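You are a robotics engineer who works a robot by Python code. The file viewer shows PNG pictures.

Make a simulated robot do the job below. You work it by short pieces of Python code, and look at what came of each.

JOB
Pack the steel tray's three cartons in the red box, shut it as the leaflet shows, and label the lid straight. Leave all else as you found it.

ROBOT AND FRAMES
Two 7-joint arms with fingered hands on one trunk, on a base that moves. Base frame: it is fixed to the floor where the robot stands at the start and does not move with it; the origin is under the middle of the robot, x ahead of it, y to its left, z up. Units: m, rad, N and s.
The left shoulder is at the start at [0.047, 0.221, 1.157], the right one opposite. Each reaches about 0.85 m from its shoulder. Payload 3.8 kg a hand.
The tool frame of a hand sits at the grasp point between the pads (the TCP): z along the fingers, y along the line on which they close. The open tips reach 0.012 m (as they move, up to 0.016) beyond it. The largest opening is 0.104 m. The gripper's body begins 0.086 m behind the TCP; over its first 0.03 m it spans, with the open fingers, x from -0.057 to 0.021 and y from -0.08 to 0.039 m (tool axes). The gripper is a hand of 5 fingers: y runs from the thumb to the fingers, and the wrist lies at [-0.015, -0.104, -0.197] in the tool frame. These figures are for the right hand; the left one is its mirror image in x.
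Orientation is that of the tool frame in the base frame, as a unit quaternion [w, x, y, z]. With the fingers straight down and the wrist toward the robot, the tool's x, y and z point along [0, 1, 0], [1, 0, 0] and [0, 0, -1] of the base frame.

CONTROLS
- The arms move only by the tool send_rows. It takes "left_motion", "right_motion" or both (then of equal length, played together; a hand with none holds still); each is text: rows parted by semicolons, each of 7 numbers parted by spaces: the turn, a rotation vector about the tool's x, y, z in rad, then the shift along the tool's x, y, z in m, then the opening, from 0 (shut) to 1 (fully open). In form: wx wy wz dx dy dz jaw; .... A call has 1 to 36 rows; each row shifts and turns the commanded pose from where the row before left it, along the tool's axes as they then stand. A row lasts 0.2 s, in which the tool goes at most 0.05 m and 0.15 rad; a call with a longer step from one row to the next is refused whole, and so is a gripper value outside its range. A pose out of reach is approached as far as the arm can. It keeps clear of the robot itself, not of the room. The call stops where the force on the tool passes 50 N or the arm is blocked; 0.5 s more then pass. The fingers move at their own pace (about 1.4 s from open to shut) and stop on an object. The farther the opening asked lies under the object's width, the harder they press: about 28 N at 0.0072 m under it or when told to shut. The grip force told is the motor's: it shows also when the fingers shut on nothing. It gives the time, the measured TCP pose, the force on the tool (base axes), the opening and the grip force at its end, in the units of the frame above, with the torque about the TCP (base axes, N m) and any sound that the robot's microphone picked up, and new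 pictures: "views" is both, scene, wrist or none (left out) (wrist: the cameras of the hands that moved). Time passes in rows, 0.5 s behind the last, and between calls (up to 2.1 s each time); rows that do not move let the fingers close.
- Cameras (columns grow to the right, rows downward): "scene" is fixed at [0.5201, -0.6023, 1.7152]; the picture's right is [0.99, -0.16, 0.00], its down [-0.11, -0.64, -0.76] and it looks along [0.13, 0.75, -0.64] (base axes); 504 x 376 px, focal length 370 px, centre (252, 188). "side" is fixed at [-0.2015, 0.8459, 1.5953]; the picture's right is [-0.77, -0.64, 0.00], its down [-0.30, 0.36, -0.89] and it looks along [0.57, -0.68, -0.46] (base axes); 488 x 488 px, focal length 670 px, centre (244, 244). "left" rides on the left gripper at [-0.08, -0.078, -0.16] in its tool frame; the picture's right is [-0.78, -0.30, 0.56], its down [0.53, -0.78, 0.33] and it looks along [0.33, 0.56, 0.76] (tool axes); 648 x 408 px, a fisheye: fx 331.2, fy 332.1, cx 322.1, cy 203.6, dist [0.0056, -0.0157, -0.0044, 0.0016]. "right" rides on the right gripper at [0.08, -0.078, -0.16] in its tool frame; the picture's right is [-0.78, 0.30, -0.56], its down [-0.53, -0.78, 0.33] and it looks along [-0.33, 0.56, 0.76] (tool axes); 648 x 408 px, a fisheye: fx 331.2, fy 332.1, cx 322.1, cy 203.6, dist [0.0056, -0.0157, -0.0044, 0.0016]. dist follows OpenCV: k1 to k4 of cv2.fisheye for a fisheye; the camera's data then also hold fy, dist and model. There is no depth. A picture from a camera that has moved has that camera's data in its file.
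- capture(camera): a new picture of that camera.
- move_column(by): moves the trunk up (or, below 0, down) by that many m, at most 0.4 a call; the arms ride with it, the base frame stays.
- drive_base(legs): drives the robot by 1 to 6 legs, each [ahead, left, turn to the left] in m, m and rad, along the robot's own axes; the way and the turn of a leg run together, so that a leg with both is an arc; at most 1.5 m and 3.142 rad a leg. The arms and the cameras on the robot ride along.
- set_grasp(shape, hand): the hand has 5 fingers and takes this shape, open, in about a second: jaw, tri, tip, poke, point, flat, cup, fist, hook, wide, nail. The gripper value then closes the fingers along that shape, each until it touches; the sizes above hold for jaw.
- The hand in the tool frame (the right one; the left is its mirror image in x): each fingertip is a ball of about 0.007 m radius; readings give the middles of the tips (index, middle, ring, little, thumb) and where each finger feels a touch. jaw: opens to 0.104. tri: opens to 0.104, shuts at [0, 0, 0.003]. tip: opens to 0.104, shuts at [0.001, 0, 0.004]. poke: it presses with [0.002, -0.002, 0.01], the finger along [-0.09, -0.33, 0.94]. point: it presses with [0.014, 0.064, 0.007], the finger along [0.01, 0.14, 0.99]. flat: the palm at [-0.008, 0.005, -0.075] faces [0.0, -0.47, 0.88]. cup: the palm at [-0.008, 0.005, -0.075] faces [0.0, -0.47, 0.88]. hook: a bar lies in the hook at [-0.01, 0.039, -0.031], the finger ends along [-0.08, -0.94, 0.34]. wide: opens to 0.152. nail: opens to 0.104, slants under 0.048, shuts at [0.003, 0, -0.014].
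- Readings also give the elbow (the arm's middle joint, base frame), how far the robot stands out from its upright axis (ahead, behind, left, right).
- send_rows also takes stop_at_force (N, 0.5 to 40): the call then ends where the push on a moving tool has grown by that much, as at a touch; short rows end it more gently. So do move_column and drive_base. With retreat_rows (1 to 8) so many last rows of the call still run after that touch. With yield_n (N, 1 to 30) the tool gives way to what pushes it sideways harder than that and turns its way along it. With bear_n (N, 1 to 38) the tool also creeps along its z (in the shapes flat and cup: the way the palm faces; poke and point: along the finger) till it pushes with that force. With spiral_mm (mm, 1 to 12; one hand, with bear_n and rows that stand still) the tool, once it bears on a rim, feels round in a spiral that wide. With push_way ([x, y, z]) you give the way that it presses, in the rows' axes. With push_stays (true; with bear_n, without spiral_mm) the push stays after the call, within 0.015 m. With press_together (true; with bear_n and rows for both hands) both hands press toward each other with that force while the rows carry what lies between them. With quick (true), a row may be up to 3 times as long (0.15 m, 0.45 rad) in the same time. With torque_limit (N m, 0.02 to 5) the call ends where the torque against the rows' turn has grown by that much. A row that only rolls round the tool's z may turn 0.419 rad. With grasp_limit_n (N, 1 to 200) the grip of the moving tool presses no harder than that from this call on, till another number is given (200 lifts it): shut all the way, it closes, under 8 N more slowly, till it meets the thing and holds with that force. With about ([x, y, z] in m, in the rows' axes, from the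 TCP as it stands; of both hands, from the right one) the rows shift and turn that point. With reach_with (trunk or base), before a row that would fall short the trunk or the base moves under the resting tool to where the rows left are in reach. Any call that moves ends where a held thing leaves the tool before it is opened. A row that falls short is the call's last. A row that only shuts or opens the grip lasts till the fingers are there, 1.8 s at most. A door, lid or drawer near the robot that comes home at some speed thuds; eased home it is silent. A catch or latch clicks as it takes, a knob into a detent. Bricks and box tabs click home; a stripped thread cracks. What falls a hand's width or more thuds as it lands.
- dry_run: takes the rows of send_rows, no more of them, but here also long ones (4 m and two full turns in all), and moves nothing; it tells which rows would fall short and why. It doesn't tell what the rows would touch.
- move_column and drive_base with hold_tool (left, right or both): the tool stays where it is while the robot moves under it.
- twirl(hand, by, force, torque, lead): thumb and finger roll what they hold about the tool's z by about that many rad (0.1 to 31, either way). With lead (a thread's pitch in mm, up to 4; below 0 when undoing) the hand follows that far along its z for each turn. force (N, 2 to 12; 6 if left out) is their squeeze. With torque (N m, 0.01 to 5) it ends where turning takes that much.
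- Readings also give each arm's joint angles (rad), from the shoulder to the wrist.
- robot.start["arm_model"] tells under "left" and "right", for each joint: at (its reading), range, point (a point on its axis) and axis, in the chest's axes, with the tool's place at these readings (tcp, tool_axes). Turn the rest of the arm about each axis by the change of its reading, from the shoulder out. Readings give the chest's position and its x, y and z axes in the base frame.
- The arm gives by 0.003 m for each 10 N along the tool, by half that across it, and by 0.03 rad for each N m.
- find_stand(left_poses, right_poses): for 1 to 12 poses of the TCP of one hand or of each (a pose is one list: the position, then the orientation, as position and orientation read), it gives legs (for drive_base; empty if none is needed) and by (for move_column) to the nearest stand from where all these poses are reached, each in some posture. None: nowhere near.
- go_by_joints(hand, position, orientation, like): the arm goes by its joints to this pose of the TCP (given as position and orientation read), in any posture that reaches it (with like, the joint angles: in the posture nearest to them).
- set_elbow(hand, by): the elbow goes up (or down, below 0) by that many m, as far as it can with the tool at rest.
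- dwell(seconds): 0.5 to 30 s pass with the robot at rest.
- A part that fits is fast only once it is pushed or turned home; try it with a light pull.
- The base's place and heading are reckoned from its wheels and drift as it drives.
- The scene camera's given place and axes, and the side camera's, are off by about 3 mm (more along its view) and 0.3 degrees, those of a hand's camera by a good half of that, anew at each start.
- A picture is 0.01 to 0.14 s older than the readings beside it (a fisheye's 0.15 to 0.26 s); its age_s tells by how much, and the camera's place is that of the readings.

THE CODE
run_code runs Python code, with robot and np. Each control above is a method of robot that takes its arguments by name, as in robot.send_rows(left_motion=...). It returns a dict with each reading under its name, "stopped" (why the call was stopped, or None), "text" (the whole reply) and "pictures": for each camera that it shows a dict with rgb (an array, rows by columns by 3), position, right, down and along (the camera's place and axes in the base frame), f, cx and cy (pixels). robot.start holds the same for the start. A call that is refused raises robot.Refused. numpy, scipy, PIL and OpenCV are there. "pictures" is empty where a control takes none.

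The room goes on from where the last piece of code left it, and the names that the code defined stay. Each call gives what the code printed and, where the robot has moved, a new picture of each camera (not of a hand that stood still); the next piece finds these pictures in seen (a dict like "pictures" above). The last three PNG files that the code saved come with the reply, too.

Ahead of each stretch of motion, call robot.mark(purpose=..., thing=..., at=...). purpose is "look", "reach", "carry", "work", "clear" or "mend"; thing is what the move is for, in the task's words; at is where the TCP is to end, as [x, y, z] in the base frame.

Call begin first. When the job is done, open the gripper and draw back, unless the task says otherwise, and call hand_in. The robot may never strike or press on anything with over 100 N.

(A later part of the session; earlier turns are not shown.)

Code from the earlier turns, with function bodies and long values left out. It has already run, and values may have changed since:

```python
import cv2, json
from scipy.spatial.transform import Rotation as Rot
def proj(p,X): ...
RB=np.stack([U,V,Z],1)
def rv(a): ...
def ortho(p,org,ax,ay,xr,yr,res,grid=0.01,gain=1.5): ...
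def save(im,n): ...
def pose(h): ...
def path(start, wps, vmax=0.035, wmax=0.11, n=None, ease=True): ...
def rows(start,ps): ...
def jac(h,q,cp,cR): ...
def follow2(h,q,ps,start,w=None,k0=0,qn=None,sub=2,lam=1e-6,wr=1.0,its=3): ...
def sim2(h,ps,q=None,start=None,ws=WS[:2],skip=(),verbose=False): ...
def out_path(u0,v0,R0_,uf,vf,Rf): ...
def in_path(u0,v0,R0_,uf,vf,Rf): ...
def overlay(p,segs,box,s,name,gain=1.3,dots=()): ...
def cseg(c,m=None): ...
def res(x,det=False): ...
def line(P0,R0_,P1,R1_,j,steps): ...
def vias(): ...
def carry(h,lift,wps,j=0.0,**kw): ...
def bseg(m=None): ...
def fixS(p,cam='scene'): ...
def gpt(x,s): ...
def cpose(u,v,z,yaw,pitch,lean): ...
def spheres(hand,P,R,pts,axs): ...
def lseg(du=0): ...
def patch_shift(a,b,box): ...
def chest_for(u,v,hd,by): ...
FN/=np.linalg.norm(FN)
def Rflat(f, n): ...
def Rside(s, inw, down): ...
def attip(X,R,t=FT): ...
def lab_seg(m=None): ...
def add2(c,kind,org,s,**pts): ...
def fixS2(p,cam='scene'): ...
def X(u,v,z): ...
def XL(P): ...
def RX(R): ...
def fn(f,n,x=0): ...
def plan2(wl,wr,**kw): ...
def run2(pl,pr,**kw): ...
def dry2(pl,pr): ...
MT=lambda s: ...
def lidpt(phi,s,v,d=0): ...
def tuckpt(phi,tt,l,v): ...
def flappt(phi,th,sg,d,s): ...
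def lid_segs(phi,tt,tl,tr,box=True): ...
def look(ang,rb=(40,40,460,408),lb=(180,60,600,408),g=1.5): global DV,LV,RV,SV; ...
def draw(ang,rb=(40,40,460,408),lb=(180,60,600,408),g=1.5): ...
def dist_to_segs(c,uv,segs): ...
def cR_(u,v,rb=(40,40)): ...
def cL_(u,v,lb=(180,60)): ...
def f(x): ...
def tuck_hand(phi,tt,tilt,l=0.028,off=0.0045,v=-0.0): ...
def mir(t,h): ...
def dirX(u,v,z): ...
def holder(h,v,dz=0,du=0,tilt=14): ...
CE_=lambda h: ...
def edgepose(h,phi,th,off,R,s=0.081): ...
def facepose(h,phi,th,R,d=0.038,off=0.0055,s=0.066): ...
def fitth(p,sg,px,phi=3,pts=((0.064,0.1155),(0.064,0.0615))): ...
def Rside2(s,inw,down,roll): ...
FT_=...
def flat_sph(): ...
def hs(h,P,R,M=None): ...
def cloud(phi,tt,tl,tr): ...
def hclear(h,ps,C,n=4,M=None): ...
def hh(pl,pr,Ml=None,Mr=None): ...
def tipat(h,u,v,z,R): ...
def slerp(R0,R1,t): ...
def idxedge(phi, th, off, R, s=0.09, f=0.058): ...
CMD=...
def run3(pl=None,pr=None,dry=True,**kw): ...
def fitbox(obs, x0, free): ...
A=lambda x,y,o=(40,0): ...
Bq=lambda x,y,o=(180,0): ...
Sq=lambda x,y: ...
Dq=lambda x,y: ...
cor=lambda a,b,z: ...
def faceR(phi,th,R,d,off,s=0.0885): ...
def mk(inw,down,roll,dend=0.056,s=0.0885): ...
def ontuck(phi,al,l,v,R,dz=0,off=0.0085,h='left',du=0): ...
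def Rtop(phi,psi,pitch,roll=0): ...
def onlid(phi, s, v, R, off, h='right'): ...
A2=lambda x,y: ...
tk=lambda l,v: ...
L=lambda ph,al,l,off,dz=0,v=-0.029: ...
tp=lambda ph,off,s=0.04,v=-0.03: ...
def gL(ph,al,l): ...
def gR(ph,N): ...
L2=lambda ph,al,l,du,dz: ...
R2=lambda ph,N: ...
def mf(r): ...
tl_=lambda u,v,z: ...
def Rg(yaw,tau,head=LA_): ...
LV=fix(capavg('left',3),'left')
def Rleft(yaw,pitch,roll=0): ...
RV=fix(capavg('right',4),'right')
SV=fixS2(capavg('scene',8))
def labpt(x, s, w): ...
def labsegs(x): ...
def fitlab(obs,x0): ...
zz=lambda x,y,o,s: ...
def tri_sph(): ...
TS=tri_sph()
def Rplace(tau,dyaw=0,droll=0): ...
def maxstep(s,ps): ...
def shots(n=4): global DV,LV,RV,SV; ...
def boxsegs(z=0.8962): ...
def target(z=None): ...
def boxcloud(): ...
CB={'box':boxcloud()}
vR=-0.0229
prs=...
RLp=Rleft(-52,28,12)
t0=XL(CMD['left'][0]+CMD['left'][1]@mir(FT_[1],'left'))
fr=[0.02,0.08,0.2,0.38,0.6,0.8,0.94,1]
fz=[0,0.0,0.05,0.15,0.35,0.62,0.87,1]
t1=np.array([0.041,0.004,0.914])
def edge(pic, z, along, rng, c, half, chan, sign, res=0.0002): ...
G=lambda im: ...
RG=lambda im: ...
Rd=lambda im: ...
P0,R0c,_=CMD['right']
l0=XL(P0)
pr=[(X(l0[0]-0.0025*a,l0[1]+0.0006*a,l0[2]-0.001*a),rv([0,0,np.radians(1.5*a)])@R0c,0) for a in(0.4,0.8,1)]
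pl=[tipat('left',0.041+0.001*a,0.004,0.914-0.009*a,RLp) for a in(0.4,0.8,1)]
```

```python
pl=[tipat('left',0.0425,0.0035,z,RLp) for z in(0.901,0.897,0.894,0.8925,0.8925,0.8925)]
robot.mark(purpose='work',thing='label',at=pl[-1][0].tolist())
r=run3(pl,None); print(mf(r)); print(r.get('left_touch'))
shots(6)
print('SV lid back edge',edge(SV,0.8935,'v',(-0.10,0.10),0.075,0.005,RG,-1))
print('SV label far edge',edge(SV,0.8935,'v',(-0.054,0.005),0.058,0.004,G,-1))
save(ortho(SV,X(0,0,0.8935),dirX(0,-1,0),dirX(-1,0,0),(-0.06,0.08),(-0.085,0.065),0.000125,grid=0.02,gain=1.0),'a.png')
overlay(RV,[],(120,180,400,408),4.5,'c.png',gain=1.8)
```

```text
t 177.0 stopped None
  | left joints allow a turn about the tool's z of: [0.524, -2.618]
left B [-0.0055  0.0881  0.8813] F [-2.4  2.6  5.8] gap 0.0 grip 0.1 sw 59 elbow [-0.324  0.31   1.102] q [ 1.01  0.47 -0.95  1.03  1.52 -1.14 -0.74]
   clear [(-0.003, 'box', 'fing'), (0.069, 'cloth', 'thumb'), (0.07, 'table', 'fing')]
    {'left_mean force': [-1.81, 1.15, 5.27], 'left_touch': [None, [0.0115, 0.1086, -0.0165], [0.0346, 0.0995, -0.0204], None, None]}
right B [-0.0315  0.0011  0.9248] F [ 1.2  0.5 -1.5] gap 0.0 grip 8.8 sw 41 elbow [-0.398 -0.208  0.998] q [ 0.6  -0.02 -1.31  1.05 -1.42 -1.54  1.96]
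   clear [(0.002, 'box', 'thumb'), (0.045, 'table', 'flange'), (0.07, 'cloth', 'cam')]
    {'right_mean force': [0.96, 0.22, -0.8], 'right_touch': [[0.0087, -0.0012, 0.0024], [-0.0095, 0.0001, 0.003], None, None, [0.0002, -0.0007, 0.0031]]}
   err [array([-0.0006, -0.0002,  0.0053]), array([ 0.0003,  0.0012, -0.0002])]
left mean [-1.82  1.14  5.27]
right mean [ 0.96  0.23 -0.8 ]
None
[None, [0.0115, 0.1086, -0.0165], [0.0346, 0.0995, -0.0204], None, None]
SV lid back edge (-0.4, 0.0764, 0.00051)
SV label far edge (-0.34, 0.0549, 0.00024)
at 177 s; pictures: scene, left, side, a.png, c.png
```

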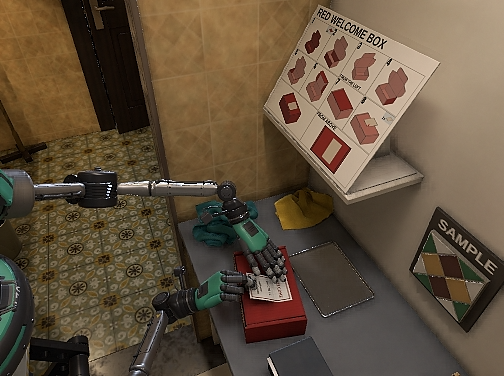

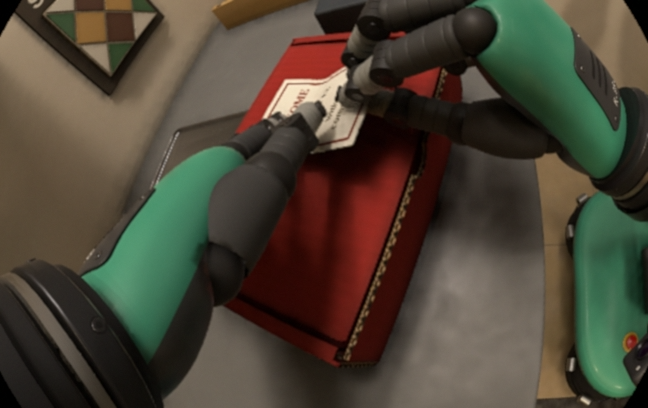

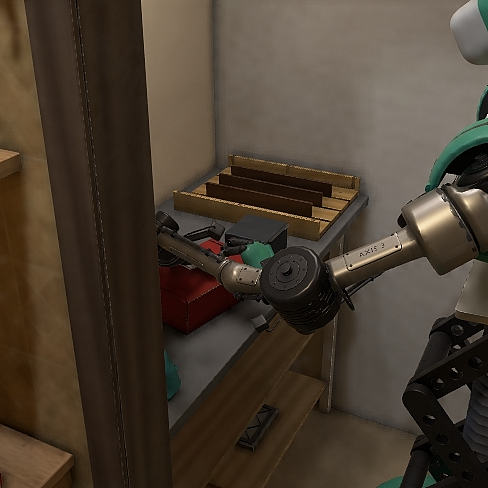

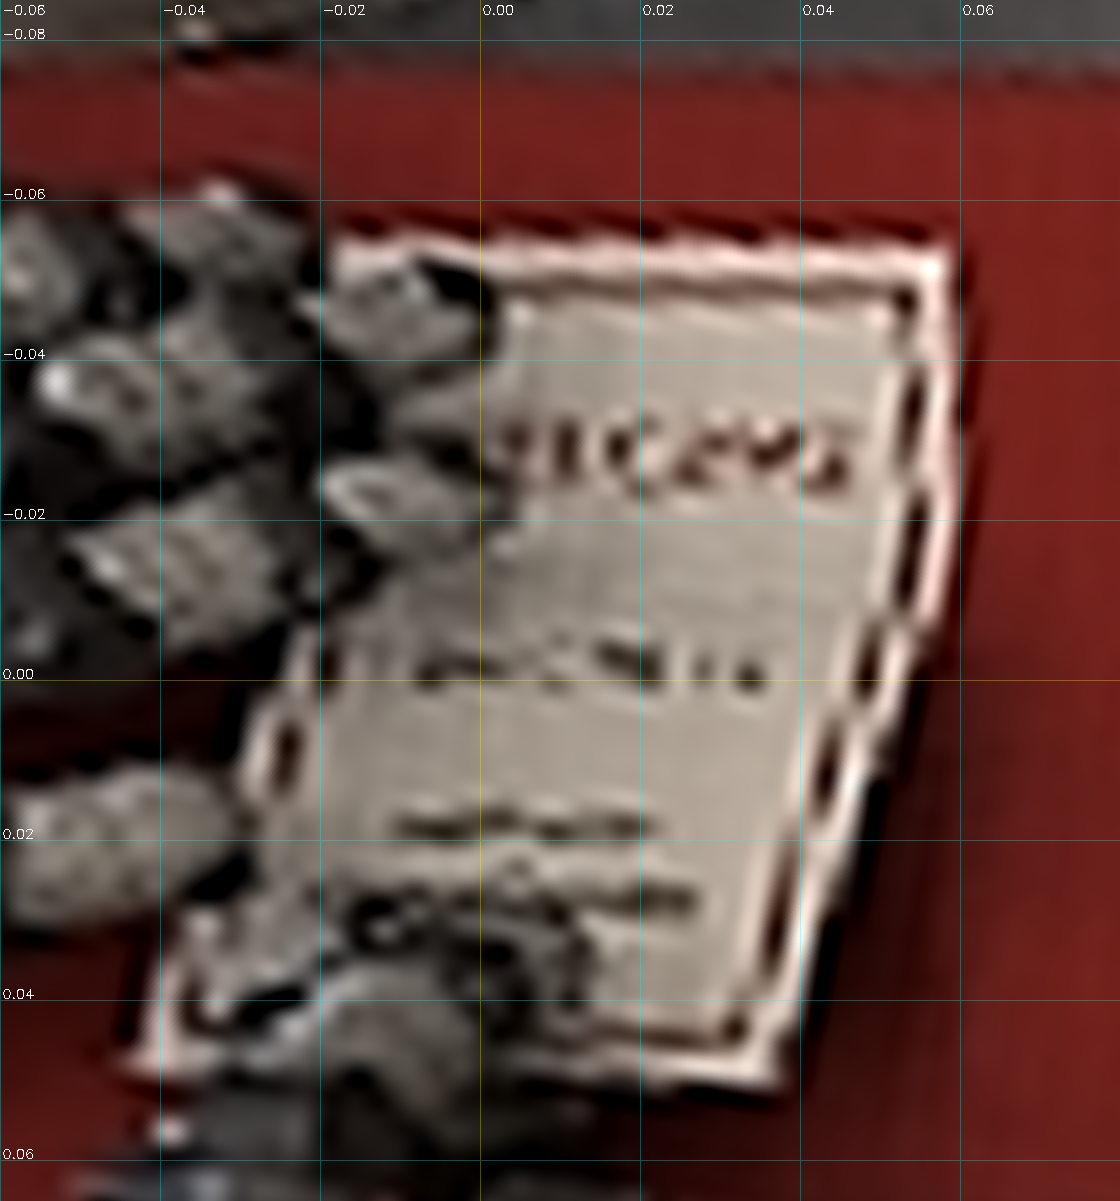

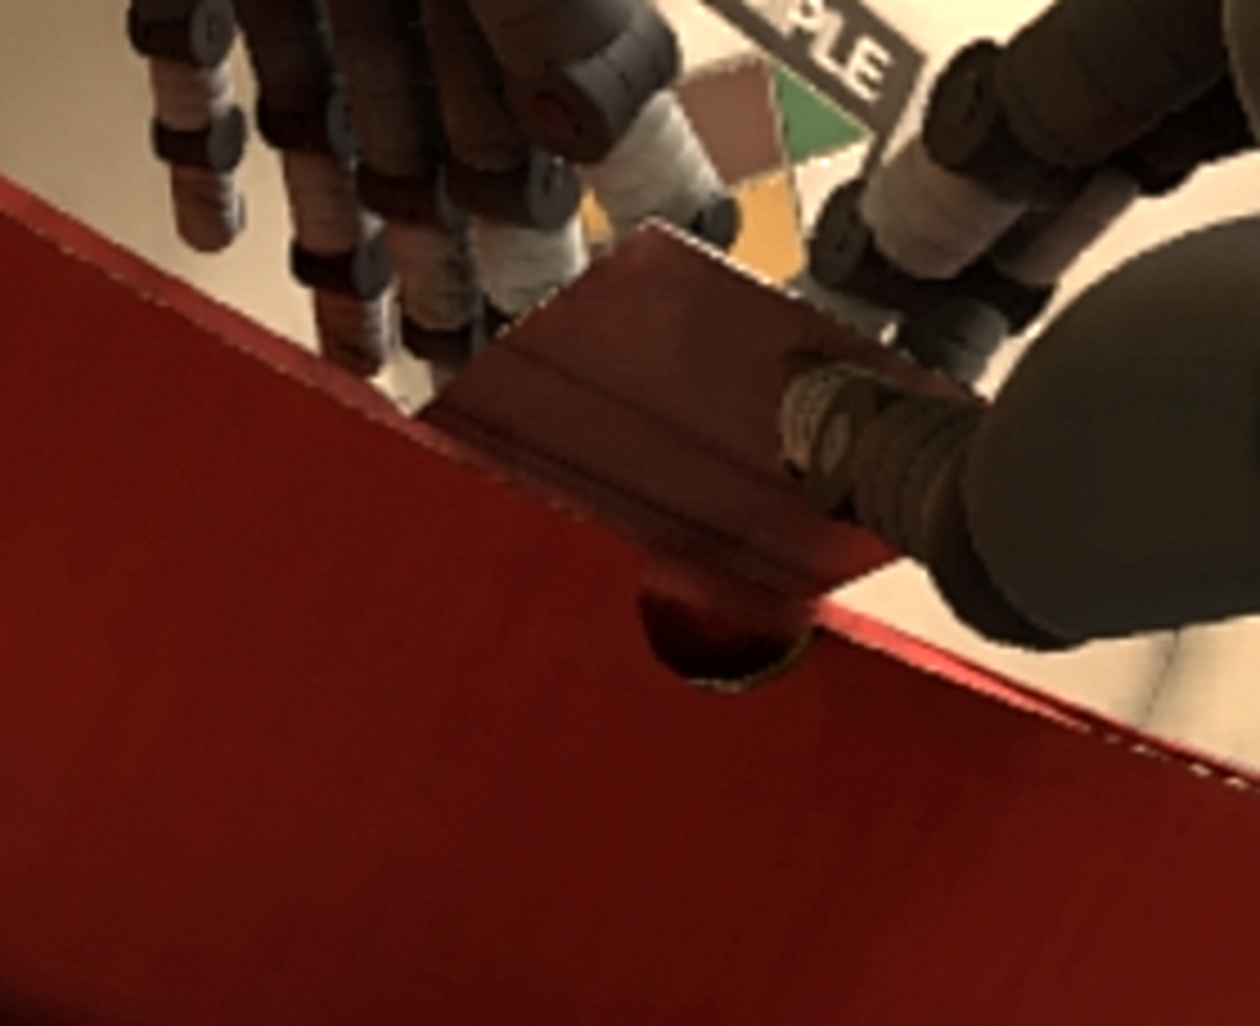

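```python
def Rright(yaw,pitch,roll=0):
    a,b=np.radians([yaw,pitch]); f=np.array([np.cos(a)*np.cos(b),np.sin(a)*np.cos(b),-np.sin(b)]); R=RX(Rflat(f,[0,0,-1])); return rv(R@FN*np.radians(roll))@R
PL=(pose('left')[0],pose('left')[1],1)
print('left tips',[XL(PL[0]+PL[1]@mir(t,'left')).round(3).tolist() for t in FT_])
for yaw in(0,15,25,35,45):
  for pitch in(14,22):
    R=Rright(yaw,pitch,0)
    ps=[tipat('right',u,v,0.899,R) for u,v in[(0.046,-0.042),(0.03,-0.04),(0.01,-0.036),(-0.01,-0.03),(-0.03,-0.024),(-0.05,-0.02)]]
    print(yaw,pitch,hh([PL]*len(ps),ps),hclear('right',ps,CB,n=1),[(XL(ps[0][0]+R@t)-[0.046,-0.042,0.899]).round(3).tolist() for t in FT_[[0,2,3,4]]],round(np.degrees(Rot.from_matrix(R@CMD['right'][1].T).magnitude())))
print([ (j['range']) for j in robot.start['arm_model']['right']['joints']] if 'joints' in robot.start['arm_model']['right'] else robot.start['arm_model']['right'].keys())
```

```text
left tips [[0.019, -0.005, 0.909], [0.041, 0.003, 0.9], [0.052, 0.024, 0.9], [0.053, 0.056, 0.908], [-0.025, 0.007, 0.936]]
0 14 (-0.002, 'thumb', 'thumb', 0) [(-0.0033, 'box', 'middle', 5)] [[-0.011, 0.023, 0.003], [-0.009, -0.022, 0.002], [-0.034, -0.043, 0.008], [-0.054, 0.051, 0.015]] 60
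0 22 (-0.013, 'thumb', 'thumb', 0) [(-0.0033, 'box', 'middle', 5)] [[-0.01, 0.023, 0.004], [-0.009, -0.022, 0.003], [-0.032, -0.044, 0.013], [-0.051, 0.051, 0.022]] 68
15 14 (0.003, 'index', 'index', 1) [(-0.0033, 'box', 'middle', 5)] [[-0.016, 0.019, 0.003], [-0.003, -0.024, 0.002], [-0.021, -0.051, 0.008], [-0.065, 0.035, 0.015]] 63
15 22 (0.002, 'index', 'index', 1) [(-0.0033, 'box', 'middle', 5)] [[-0.016, 0.02, 0.004], [-0.003, -0.024, 0.003], [-0.02, -0.05, 0.013], [-0.063, 0.036, 0.022]] 70
25 14 (0.007, 'index', 'index', 1) [(-0.0033, 'box', 'middle', 5)] [[-0.019, 0.016, 0.003], [0.001, -0.024, 0.002], [-0.012, -0.054, 0.008], [-0.07, 0.023, 0.015]] 66
25 22 (0.006, 'index', 'index', 1) [(-0.0033, 'box', 'middle', 5)] [[-0.019, 0.017, 0.004], [0.002, -0.024, 0.003], [-0.011, -0.053, 0.013], [-0.068, 0.025, 0.022]] 74
35 14 (0.011, 'index', 'index', 1) [(-0.0033, 'box', 'middle', 5)] [[-0.022, 0.013, 0.003], [0.005, -0.023, 0.002], [-0.003, -0.055, 0.008], [-0.073, 0.011, 0.015]] 71
35 22 (0.01, 'index', 'index', 1) [(-0.0033, 'box', 'middle', 5)] [[-0.021, 0.013, 0.004], [0.006, -0.023, 0.003], [-0.001, -0.054, 0.013], [-0.071, 0.012, 0.022]] 78
45 14 (0.014, 'index', 'index', 0) [(-0.0033, 'box', 'middle', 5)] [[-0.024, 0.009, 0.003], [0.009, -0.022, 0.002], [0.007, -0.055, 0.008], [-0.074, -0.002, 0.015]] 77
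45 22 (0.014, 'index', 'index', 0) [(-0.0033, 'box', 'middle', 5)] [[-0.023, 0.009, 0.004], [0.01, -0.022, 0.003], [0.008, -0.054, 0.013], [-0.072, -0.0, 0.022]] 83
dict_keys(['at', 'range', 'point', 'axis', 'slides', 'tcp', 'tool_axes'])
at 177 s; pictures: none, as the robot has not moved
```

```python
RS=Rright(33,17,0)
P0,R0c,_=CMD['right']; l0=XL(P0)
Pf,_,_=tipat('right',0.040,-0.048,0.935,RS); print('flat hover TCP',XL(Pf).round(3))
rel=[(X(l0[0],l0[1],l0[2]+0.0005),R0c,0.06),(X(l0[0]-0.002,l0[1],l0[2]+0.0015),R0c,0.12),(X(l0[0]-0.010,l0[1],l0[2]+0.003),R0c,0.13),(X(l0[0]-0.024,l0[1],l0[2]+0.005),R0c,0.13),(X(l0[0]-0.040,l0[1]-0.002,l0[2]+0.008),R0c,0.13)]
rise=path(rel[-1],[(X(-0.103,-0.045,0.95),slerp(R0c,RS,0.25),0.25),(X(-0.088,-0.10,0.968),slerp(R0c,RS,0.85),0.5)],ease=False)
pr=rel+rise; print(len(pr),maxstep(CMD['right'],pr))
print(hh([PL]*len(pr),pr,None,TS),hclear('right',pr,CB,M=TS))
print('flat at end',hh([PL],pr[-1:]),hclear('right',pr[-1:],CB))
q1=sim2('right',pr,skip=('box',))
app=path((pr[-1][0],pr[-1][1],1),[tipat('right',0.040,-0.046,0.92,RS),tipat('right',0.045,-0.042,0.903,RS)])
wipe=[tipat('right',u,v,0.893,RS) for u,v in[(0.046,-0.042),(0.03,-0.04),(0.01,-0.036),(-0.01,-0.03),(-0.03,-0.024),(-0.05,-0.02)]]
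print(len(app),hh([PL]*len(app),app))
q2=sim2('right',app+wipe,q=q1,start=pr[-1][:2],skip=('box',)); print(q1.round(2),q2.round(2))
print(robot.dry_run(right_motion=rows(CMD['right'],pr+app+wipe))['text'][:600])
```

```text
flat hover TCP [-0.05  -0.093  0.895]
15 (np.float64(0.016), 0.108)
(0.011, 'thumb', 'fing', 0) [(0.0073, 'box', 'thumb', 0)]
flat at end (0.09, 'thumb', 'index', 0) [(0.1211, 'box', 'middle', 0)]
  sim right sw 41 38 48 48 q2max 0.6 q4 1.08 2.14 q6 -1.61 miss 0.0 [(0.047, 'table', 'flange', 0), (0.073, 'cloth', 'cam', 0), (0.088, 'table', 'thumb', 5)]
  sim right sw 41 38 54 54 q2max 0.66 q4 1.08 2.14 q6 -1.6 miss 0.0 [(0.047, 'table', 'flange', 0), (0.073, 'cloth', 'cam', 0), (0.088, 'table', 'thumb', 5)]
5 (0.009, 'index', 'index', 4)
  sim right sw 49 46 50 46 q2max 0.6 q4 1.7 2.07 q6 -1.19 miss 0.0 [(0.047, 'table', 'thumb', 5), (0.049, 'disp', 'fing', 5), (0.054, 'disp', 'palm', 6)]
  sim right sw 49 44 50 44 q2max 0.6 q4 1.7 2.07 q6 -1.19 miss 0.0 [(0.047, 'table', 'thumb', 5), (0.049, 'disp', 'fing', 5), (0.054, 'disp', 'palm', 6)]
[ 0.58  0.6  -0.91  2.13  0.05 -1.23  0.86] [ 0.51  0.52 -1.07  1.94  0.03 -1.11  0.89]
every row is in reach
right fingertips at the last pose, as now bent (base frame): [[0.514, -0.091, 0.851], [0.525, -0.104, 0.852], [0.515, -0.13, 0.917], [0.519, -0.142, 0.922], [0.51, -0.103, 0.851]]
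at 177 s; pictures: scene, side
```

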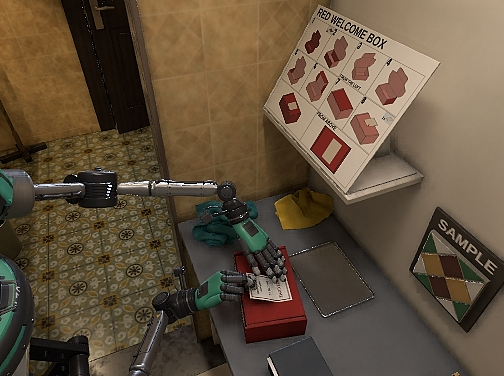

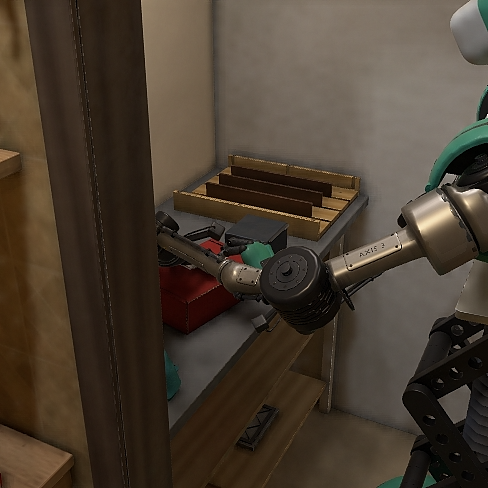

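```python
print(robot.start['arm_model']['right']['range'])
robot.mark(purpose='clear',thing='label',at=rel[-1][0].tolist())
r=run3(None,rel)
shots(6)
print('SV lid back edge',edge(SV,0.8935,'v',(-0.10,0.10),0.075,0.005,RG,-1))
print('SV label far edge',edge(SV,0.8935,'v',(-0.054,0.005),0.056,0.004,G,-1))
save(ortho(SV,X(0,0,0.8935),dirX(0,-1,0),dirX(-1,0,0),(-0.14,0.14),(-0.10,0.10),0.00025,grid=0.02,gain=1.1),'a.png')
overlay(RV,[],(120,180,400,408),4.5,'c.png',gain=1.8)
```

```text
[[-1.15192, 2.96706], [-0.40143, 2.56563], [-2.56563, 2.56563], [0.03491, 2.51327], [-2.86234, 2.86234], [-2.00713, 2.00713], [-3.00197, 3.00197]]
t 179.1 stopped None
  | right joints allow a turn about the tool's z of: [0.524, -4.712]
left B [-0.0058  0.0878  0.8809] F [-0.4 -0.6  5.2] gap 0.0 grip 0.0 sw 59 elbow [-0.324  0.31   1.102] q [ 1.01  0.47 -0.95  1.03  1.52 -1.14 -0.74]
   clear [(-0.002, 'box', 'fing'), (0.07, 'cloth', 'thumb'), (0.071, 'table', 'fing')]
    {'left_touch': [None, [0.0115, 0.1063, -0.0167], None, None, None]}
right B [-0.0702  0.0088  0.9324] F [ 0.1  0.2 -0.3] gap 0.0168 grip 0.2 sw 37 elbow [-0.41  -0.222  0.988] q [ 0.54  0.03 -1.34  1.21 -1.45 -1.6   1.87]
   clear [(0.042, 'box', 'thumb'), (0.073, 'table', 'flange'), (0.102, 'cloth', 'cam')]
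    {'right_touch': [None, None, None, None, [0.0, -0.0102, 0.0032]]}
   err [array([-0.0009, -0.0006,  0.0049]), array([ 0.0009,  0.0013, -0.0006])]
SV lid back edge (-0.43, 0.0761, 0.00051)
SV label far edge (2.08, 0.055, 0.0022)
at 179 s; pictures: scene, right, side, a.png, c.png
```

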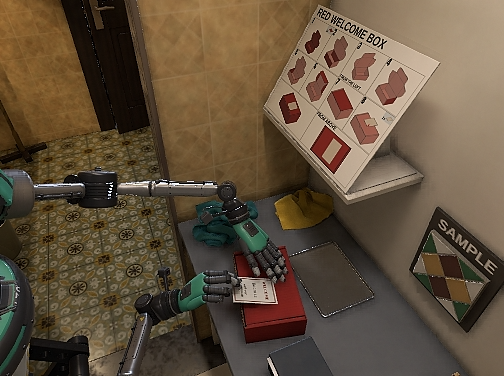

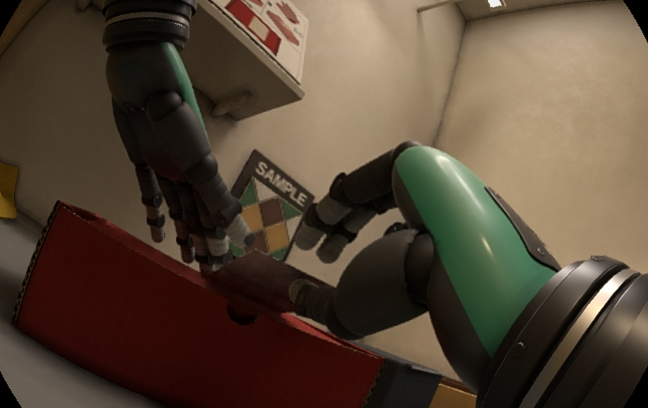

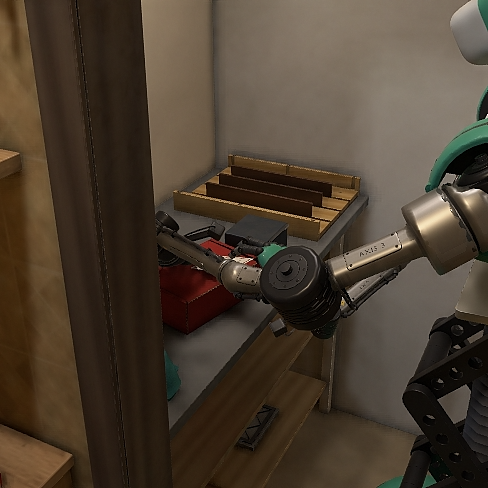

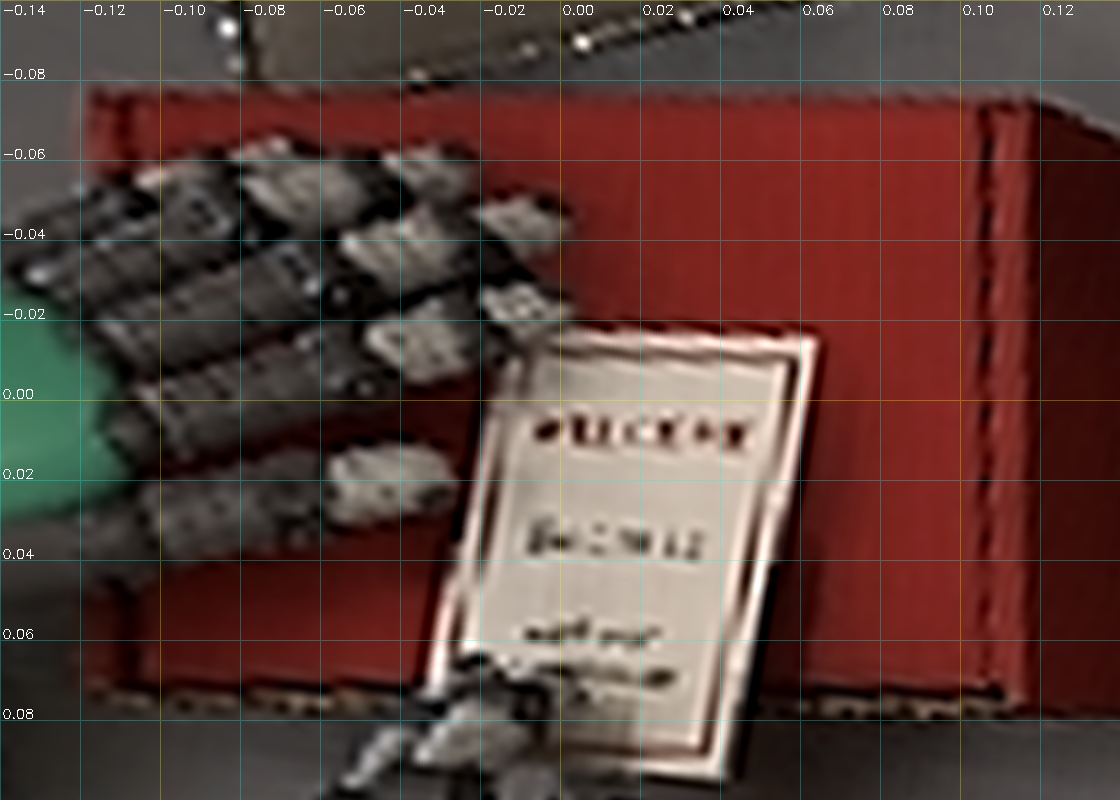

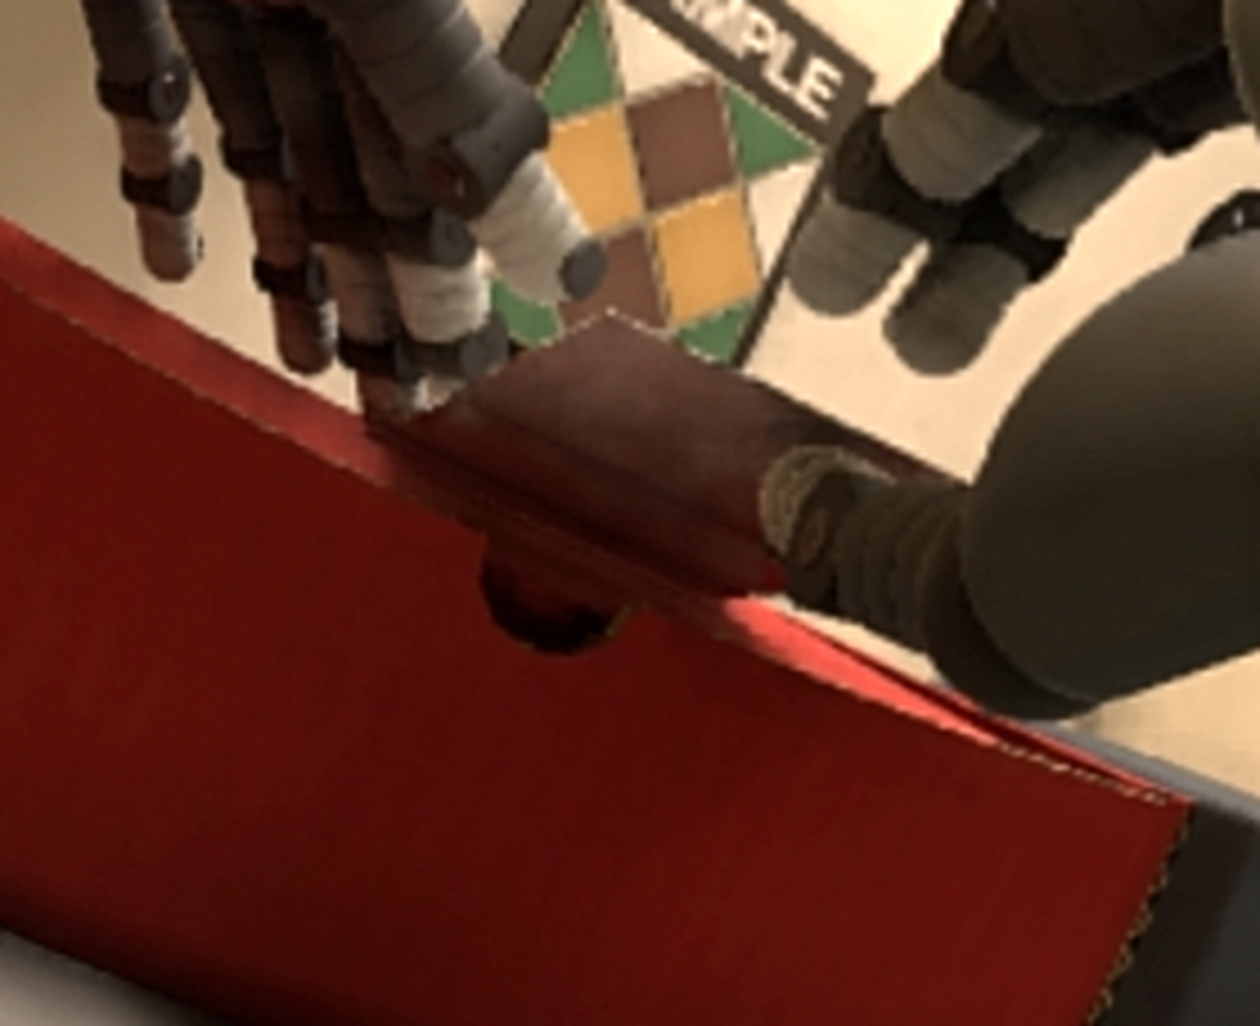

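```python
RLq=Rleft(-55,35,0)
P0,R0c,_=CMD['right']
pr=[(P0,R0c,j) for j in(0.05,0,0,0)]
pl=[tipat('left',0.0425-0.002*a,0.0035+0.001*a,0.8925+0.0205*b,slerp(RLp,RLq,a)) for a,b in((0,0.35),(0.3,0.7),(0.7,0.92),(1,1))]
print(maxstep(CMD['left'],pl),hh(pl,pr,None,TS),hclear('left',pl[1:],CB)); sim2('left',pl,skip=('box',))
robot.mark(purpose='mend',thing='label',at=P0.tolist())
r=run3(pl,pr)
shots(8)
print('SV label far edge',edge(SV,0.8935,'v',(-0.058,-0.01),0.016,0.005,G,-1))
save(ortho(SV,X(0,0,0.8935),dirX(0,-1,0),dirX(-1,0,0),(-0.06,0.08),(-0.045,0.105),0.000125,grid=0.02,gain=1.0),'a.png')
save(ortho(LV,X(0,0,0.8935),dirX(0,-1,0),dirX(-1,0,0),(-0.14,0.14),(-0.10,0.10),0.00025,grid=0.02,gain=1.1),'b.png')
overlay(RV,[],(120,180,400,408),4.5,'c.png',gain=1.8)
```

```text
(np.float64(0.011), 0.108) (0.045, 'thumb', 'fing', 0) [(0.0044, 'box', 'middle', 0)]
  sim left sw 59 59 59 59 q2max 0.46 q4 1.02 1.05 q6 -1.23 miss 0.0 [(0.072, 'cloth', 'thumb', 0), (0.072, 'table', 'fing', 0), (0.085, 'wallL', 'elbow', 3)]
  sim left sw 59 57 59 57 q2max 0.46 q4 1.02 1.05 q6 -1.24 miss 0.0 [(0.072, 'cloth', 'thumb', 0), (0.072, 'table', 'fing', 0), (0.086, 'wallL', 'elbow', 3)]
t 180.5 stopped None
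  | left joints allow a turn about the tool's z of: [0.524, -2.793]
  | right joints allow a turn about the tool's z of: [0.524, -4.712]
left B [0.0084 0.1017 0.9075] F [ 0.3 -0.5  0. ] gap 0.0 grip 0.1 sw 62 elbow [-0.312  0.306  1.124] q [ 1.11  0.47 -1.02  1.07  1.4  -1.22 -0.8 ]
   clear [(0.026, 'box', 'fing'), (0.082, 'wallL', 'elbow'), (0.085, 'cloth', 'thumb')]
right B [-0.0699  0.0091  0.9324] F [ 0.5 -0.6 -0.6] gap 0.0103 grip 9.1 sw 37 elbow [-0.41  -0.222  0.988] q [ 0.54  0.03 -1.34  1.21 -1.45 -1.6   1.87]
   clear [(0.041, 'box', 'thumb'), (0.073, 'table', 'flange'), (0.101, 'cloth', 'cam')]
    {'right_touch': [[0.0078, 0.0023, 0.0009], [-0.0091, 0.0016, 0.0008], None, None, [0.0007, 0.0026, 0.0013]]}
   err [array([-0.0012,  0.0005,  0.0013]), array([ 0.0012,  0.0016, -0.0006])]
SV label far edge (-2.49, 0.0122, 0.00032)
at 180 s; pictures: scene, right, left, side, a.png, b.png, c.png
```

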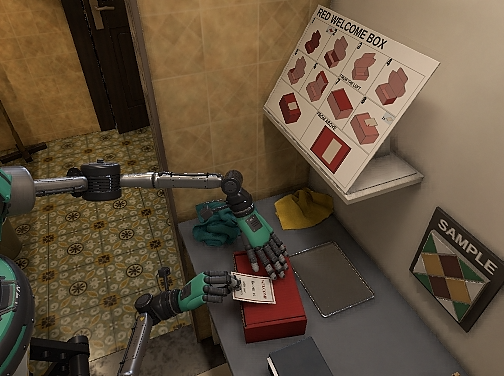

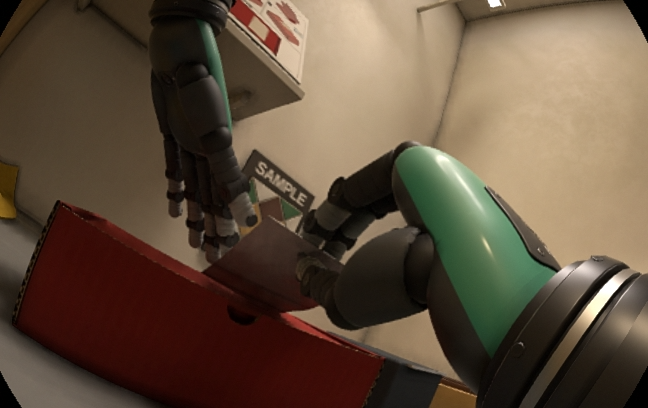

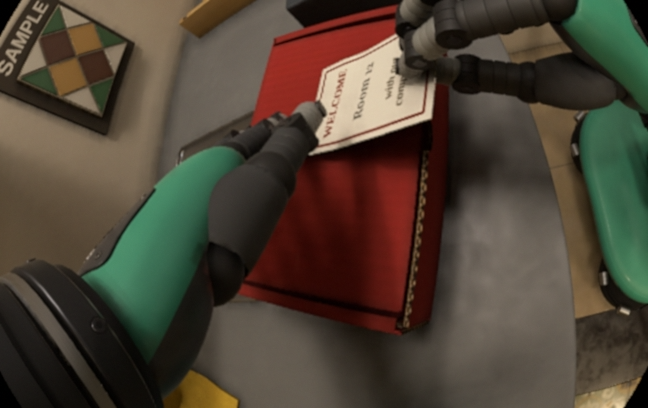

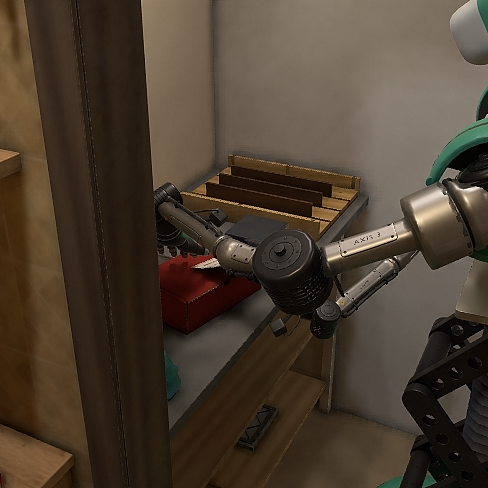

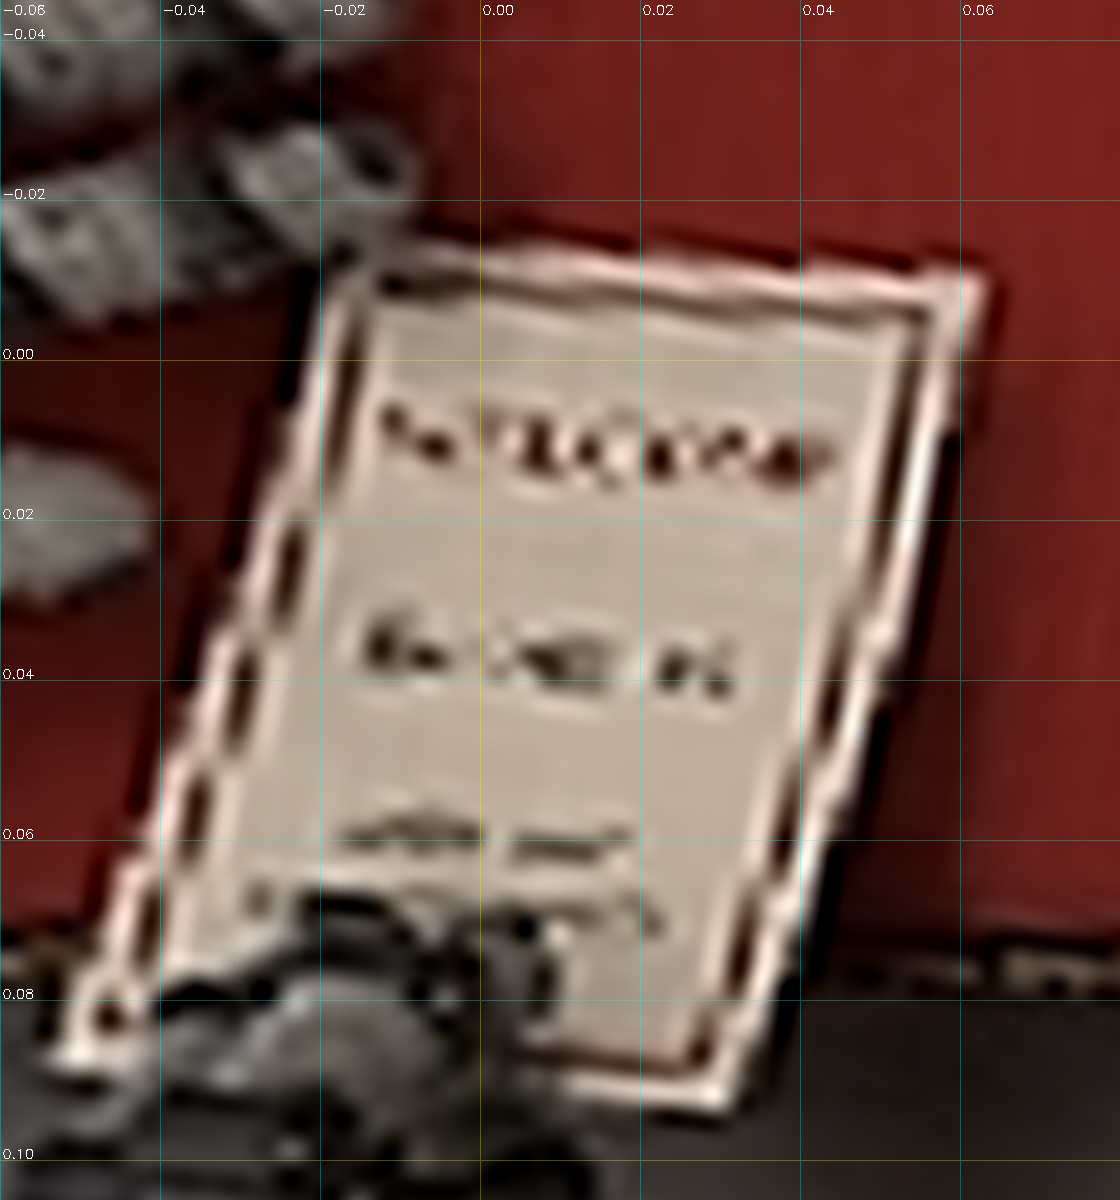

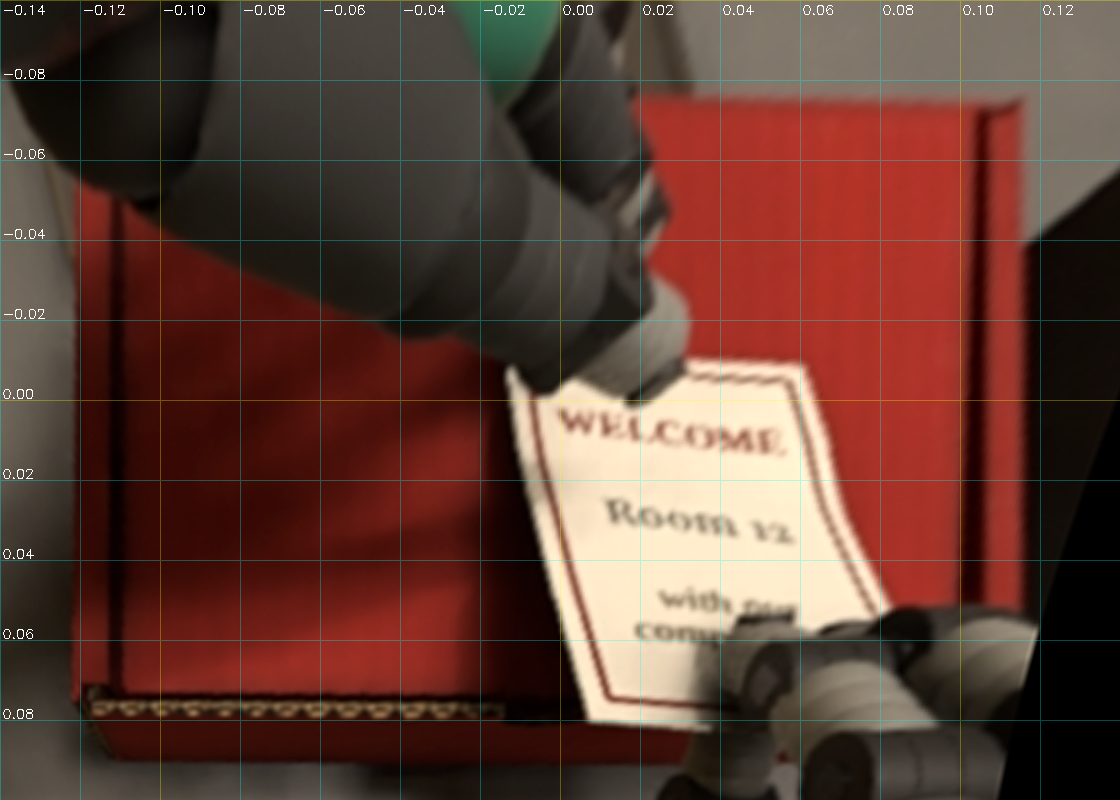

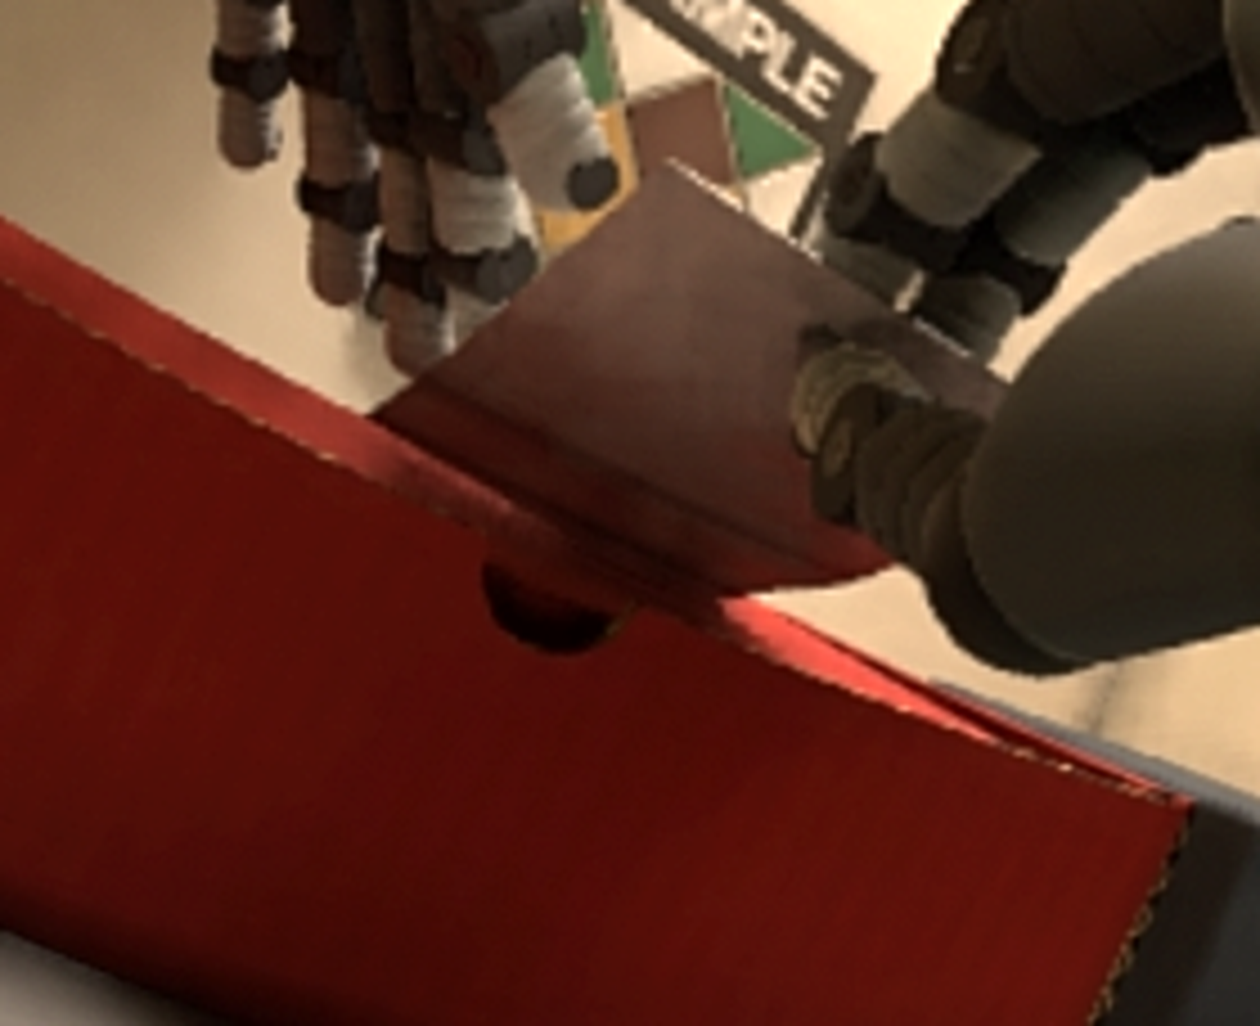

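```python
P0,R0c,_=CMD['right']; l0=XL(P0); print(l0)
fa=[0.1,0.32,0.58,0.8,0.94,1]; fz=[0,0,0.15,0.5,0.85,1]
pr=[(X(l0[0]+(-0.0435-l0[0])*a,l0[1]+0.0005*a,l0[2]+(0.927-l0[2])*b),rv([0,0,np.radians(2.1*min(1,1.3*a))])@R0c,0) for a,b in zip(fa,fz)]
pl=[tipat('left',0.0405,0.0045-0.002*b,0.913-0.007*b,RLq) for b in(0,0,0,0.3,0.75,1)]
print(hh(pl,pr,None,TS),hclear('right',pr,CB,M=TS))
robot.mark(purpose='mend',thing='label',at=pr[-1][0].tolist())
r=run3(pl,pr)
shots(8)
print(XL(pose('right')[0]).round(4))
print('SV lid back edge',edge(SV,0.8935,'v',(-0.10,0.10),0.075,0.005,RG,-1))
print('SV label far edge',edge(SV,0.8935,'v',(-0.054,0.008),0.058,0.005,G,-1))
save(ortho(SV,X(0,0,0.8935),dirX(0,-1,0),dirX(-1,0,0),(-0.06,0.08),(-0.085,0.065),0.000125,grid=0.02,gain=1.0),'a.png')
save(ortho(LV,X(0,0,0.8935),dirX(0,-1,0),dirX(-1,0,0),(-0.14,0.14),(-0.10,0.10),0.00025,grid=0.02,gain=1.1),'b.png')
overlay(RV,[],(120,180,400,408),4.5,'c.png',gain=1.8)
```

```text
[-0.0858 -0.0243  0.933 ]
(0.013, 'thumb', 'fing', 5) [(0.008, 'box', 'thumb', 5)]
t 182.2 stopped None
  | left joints allow a turn about the tool's z of: [0.524, -2.793]
  | right joints allow a turn about the tool's z of: [0.524, -4.712]
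left B [0.008  0.1002 0.9012] F [ 1.2 -0.1  0.3] gap 0.0 grip 0.0 sw 62 elbow [-0.311  0.306  1.121] q [ 1.1   0.46 -1.02  1.06  1.39 -1.2  -0.8 ]
   clear [(0.019, 'box', 'fing'), (0.082, 'cloth', 'thumb'), (0.083, 'wallL', 'elbow')]
right B [-0.0288 -0.0025  0.9264] F [0.7 0.2 0.3] gap 0.0048 grip 9.5 sw 41 elbow [-0.397 -0.222  0.994] q [ 0.59  0.02 -1.3   1.11 -1.42 -1.5   1.96]
   clear [(0.003, 'box', 'thumb'), (0.047, 'table', 'flange'), (0.078, 'cloth', 'cam')]
    {'right_touch': [[0.0081, 0.0021, 0.0019], [-0.0098, 0.0016, 0.0021], None, None, [0.0012, 0.0009, 0.0021]]}
   err [array([-0.001,  0.001,  0.002]), array([ 0.0012, -0.0003, -0.0006])]
[-0.0423 -0.0238  0.9264]
SV lid back edge (-0.83, 0.0764, 0.00065)
SV label far edge (-2.55, 0.0587, 0.00059)
at 182 s; pictures: scene, right, left, side, a.png, b.png, c.png
```

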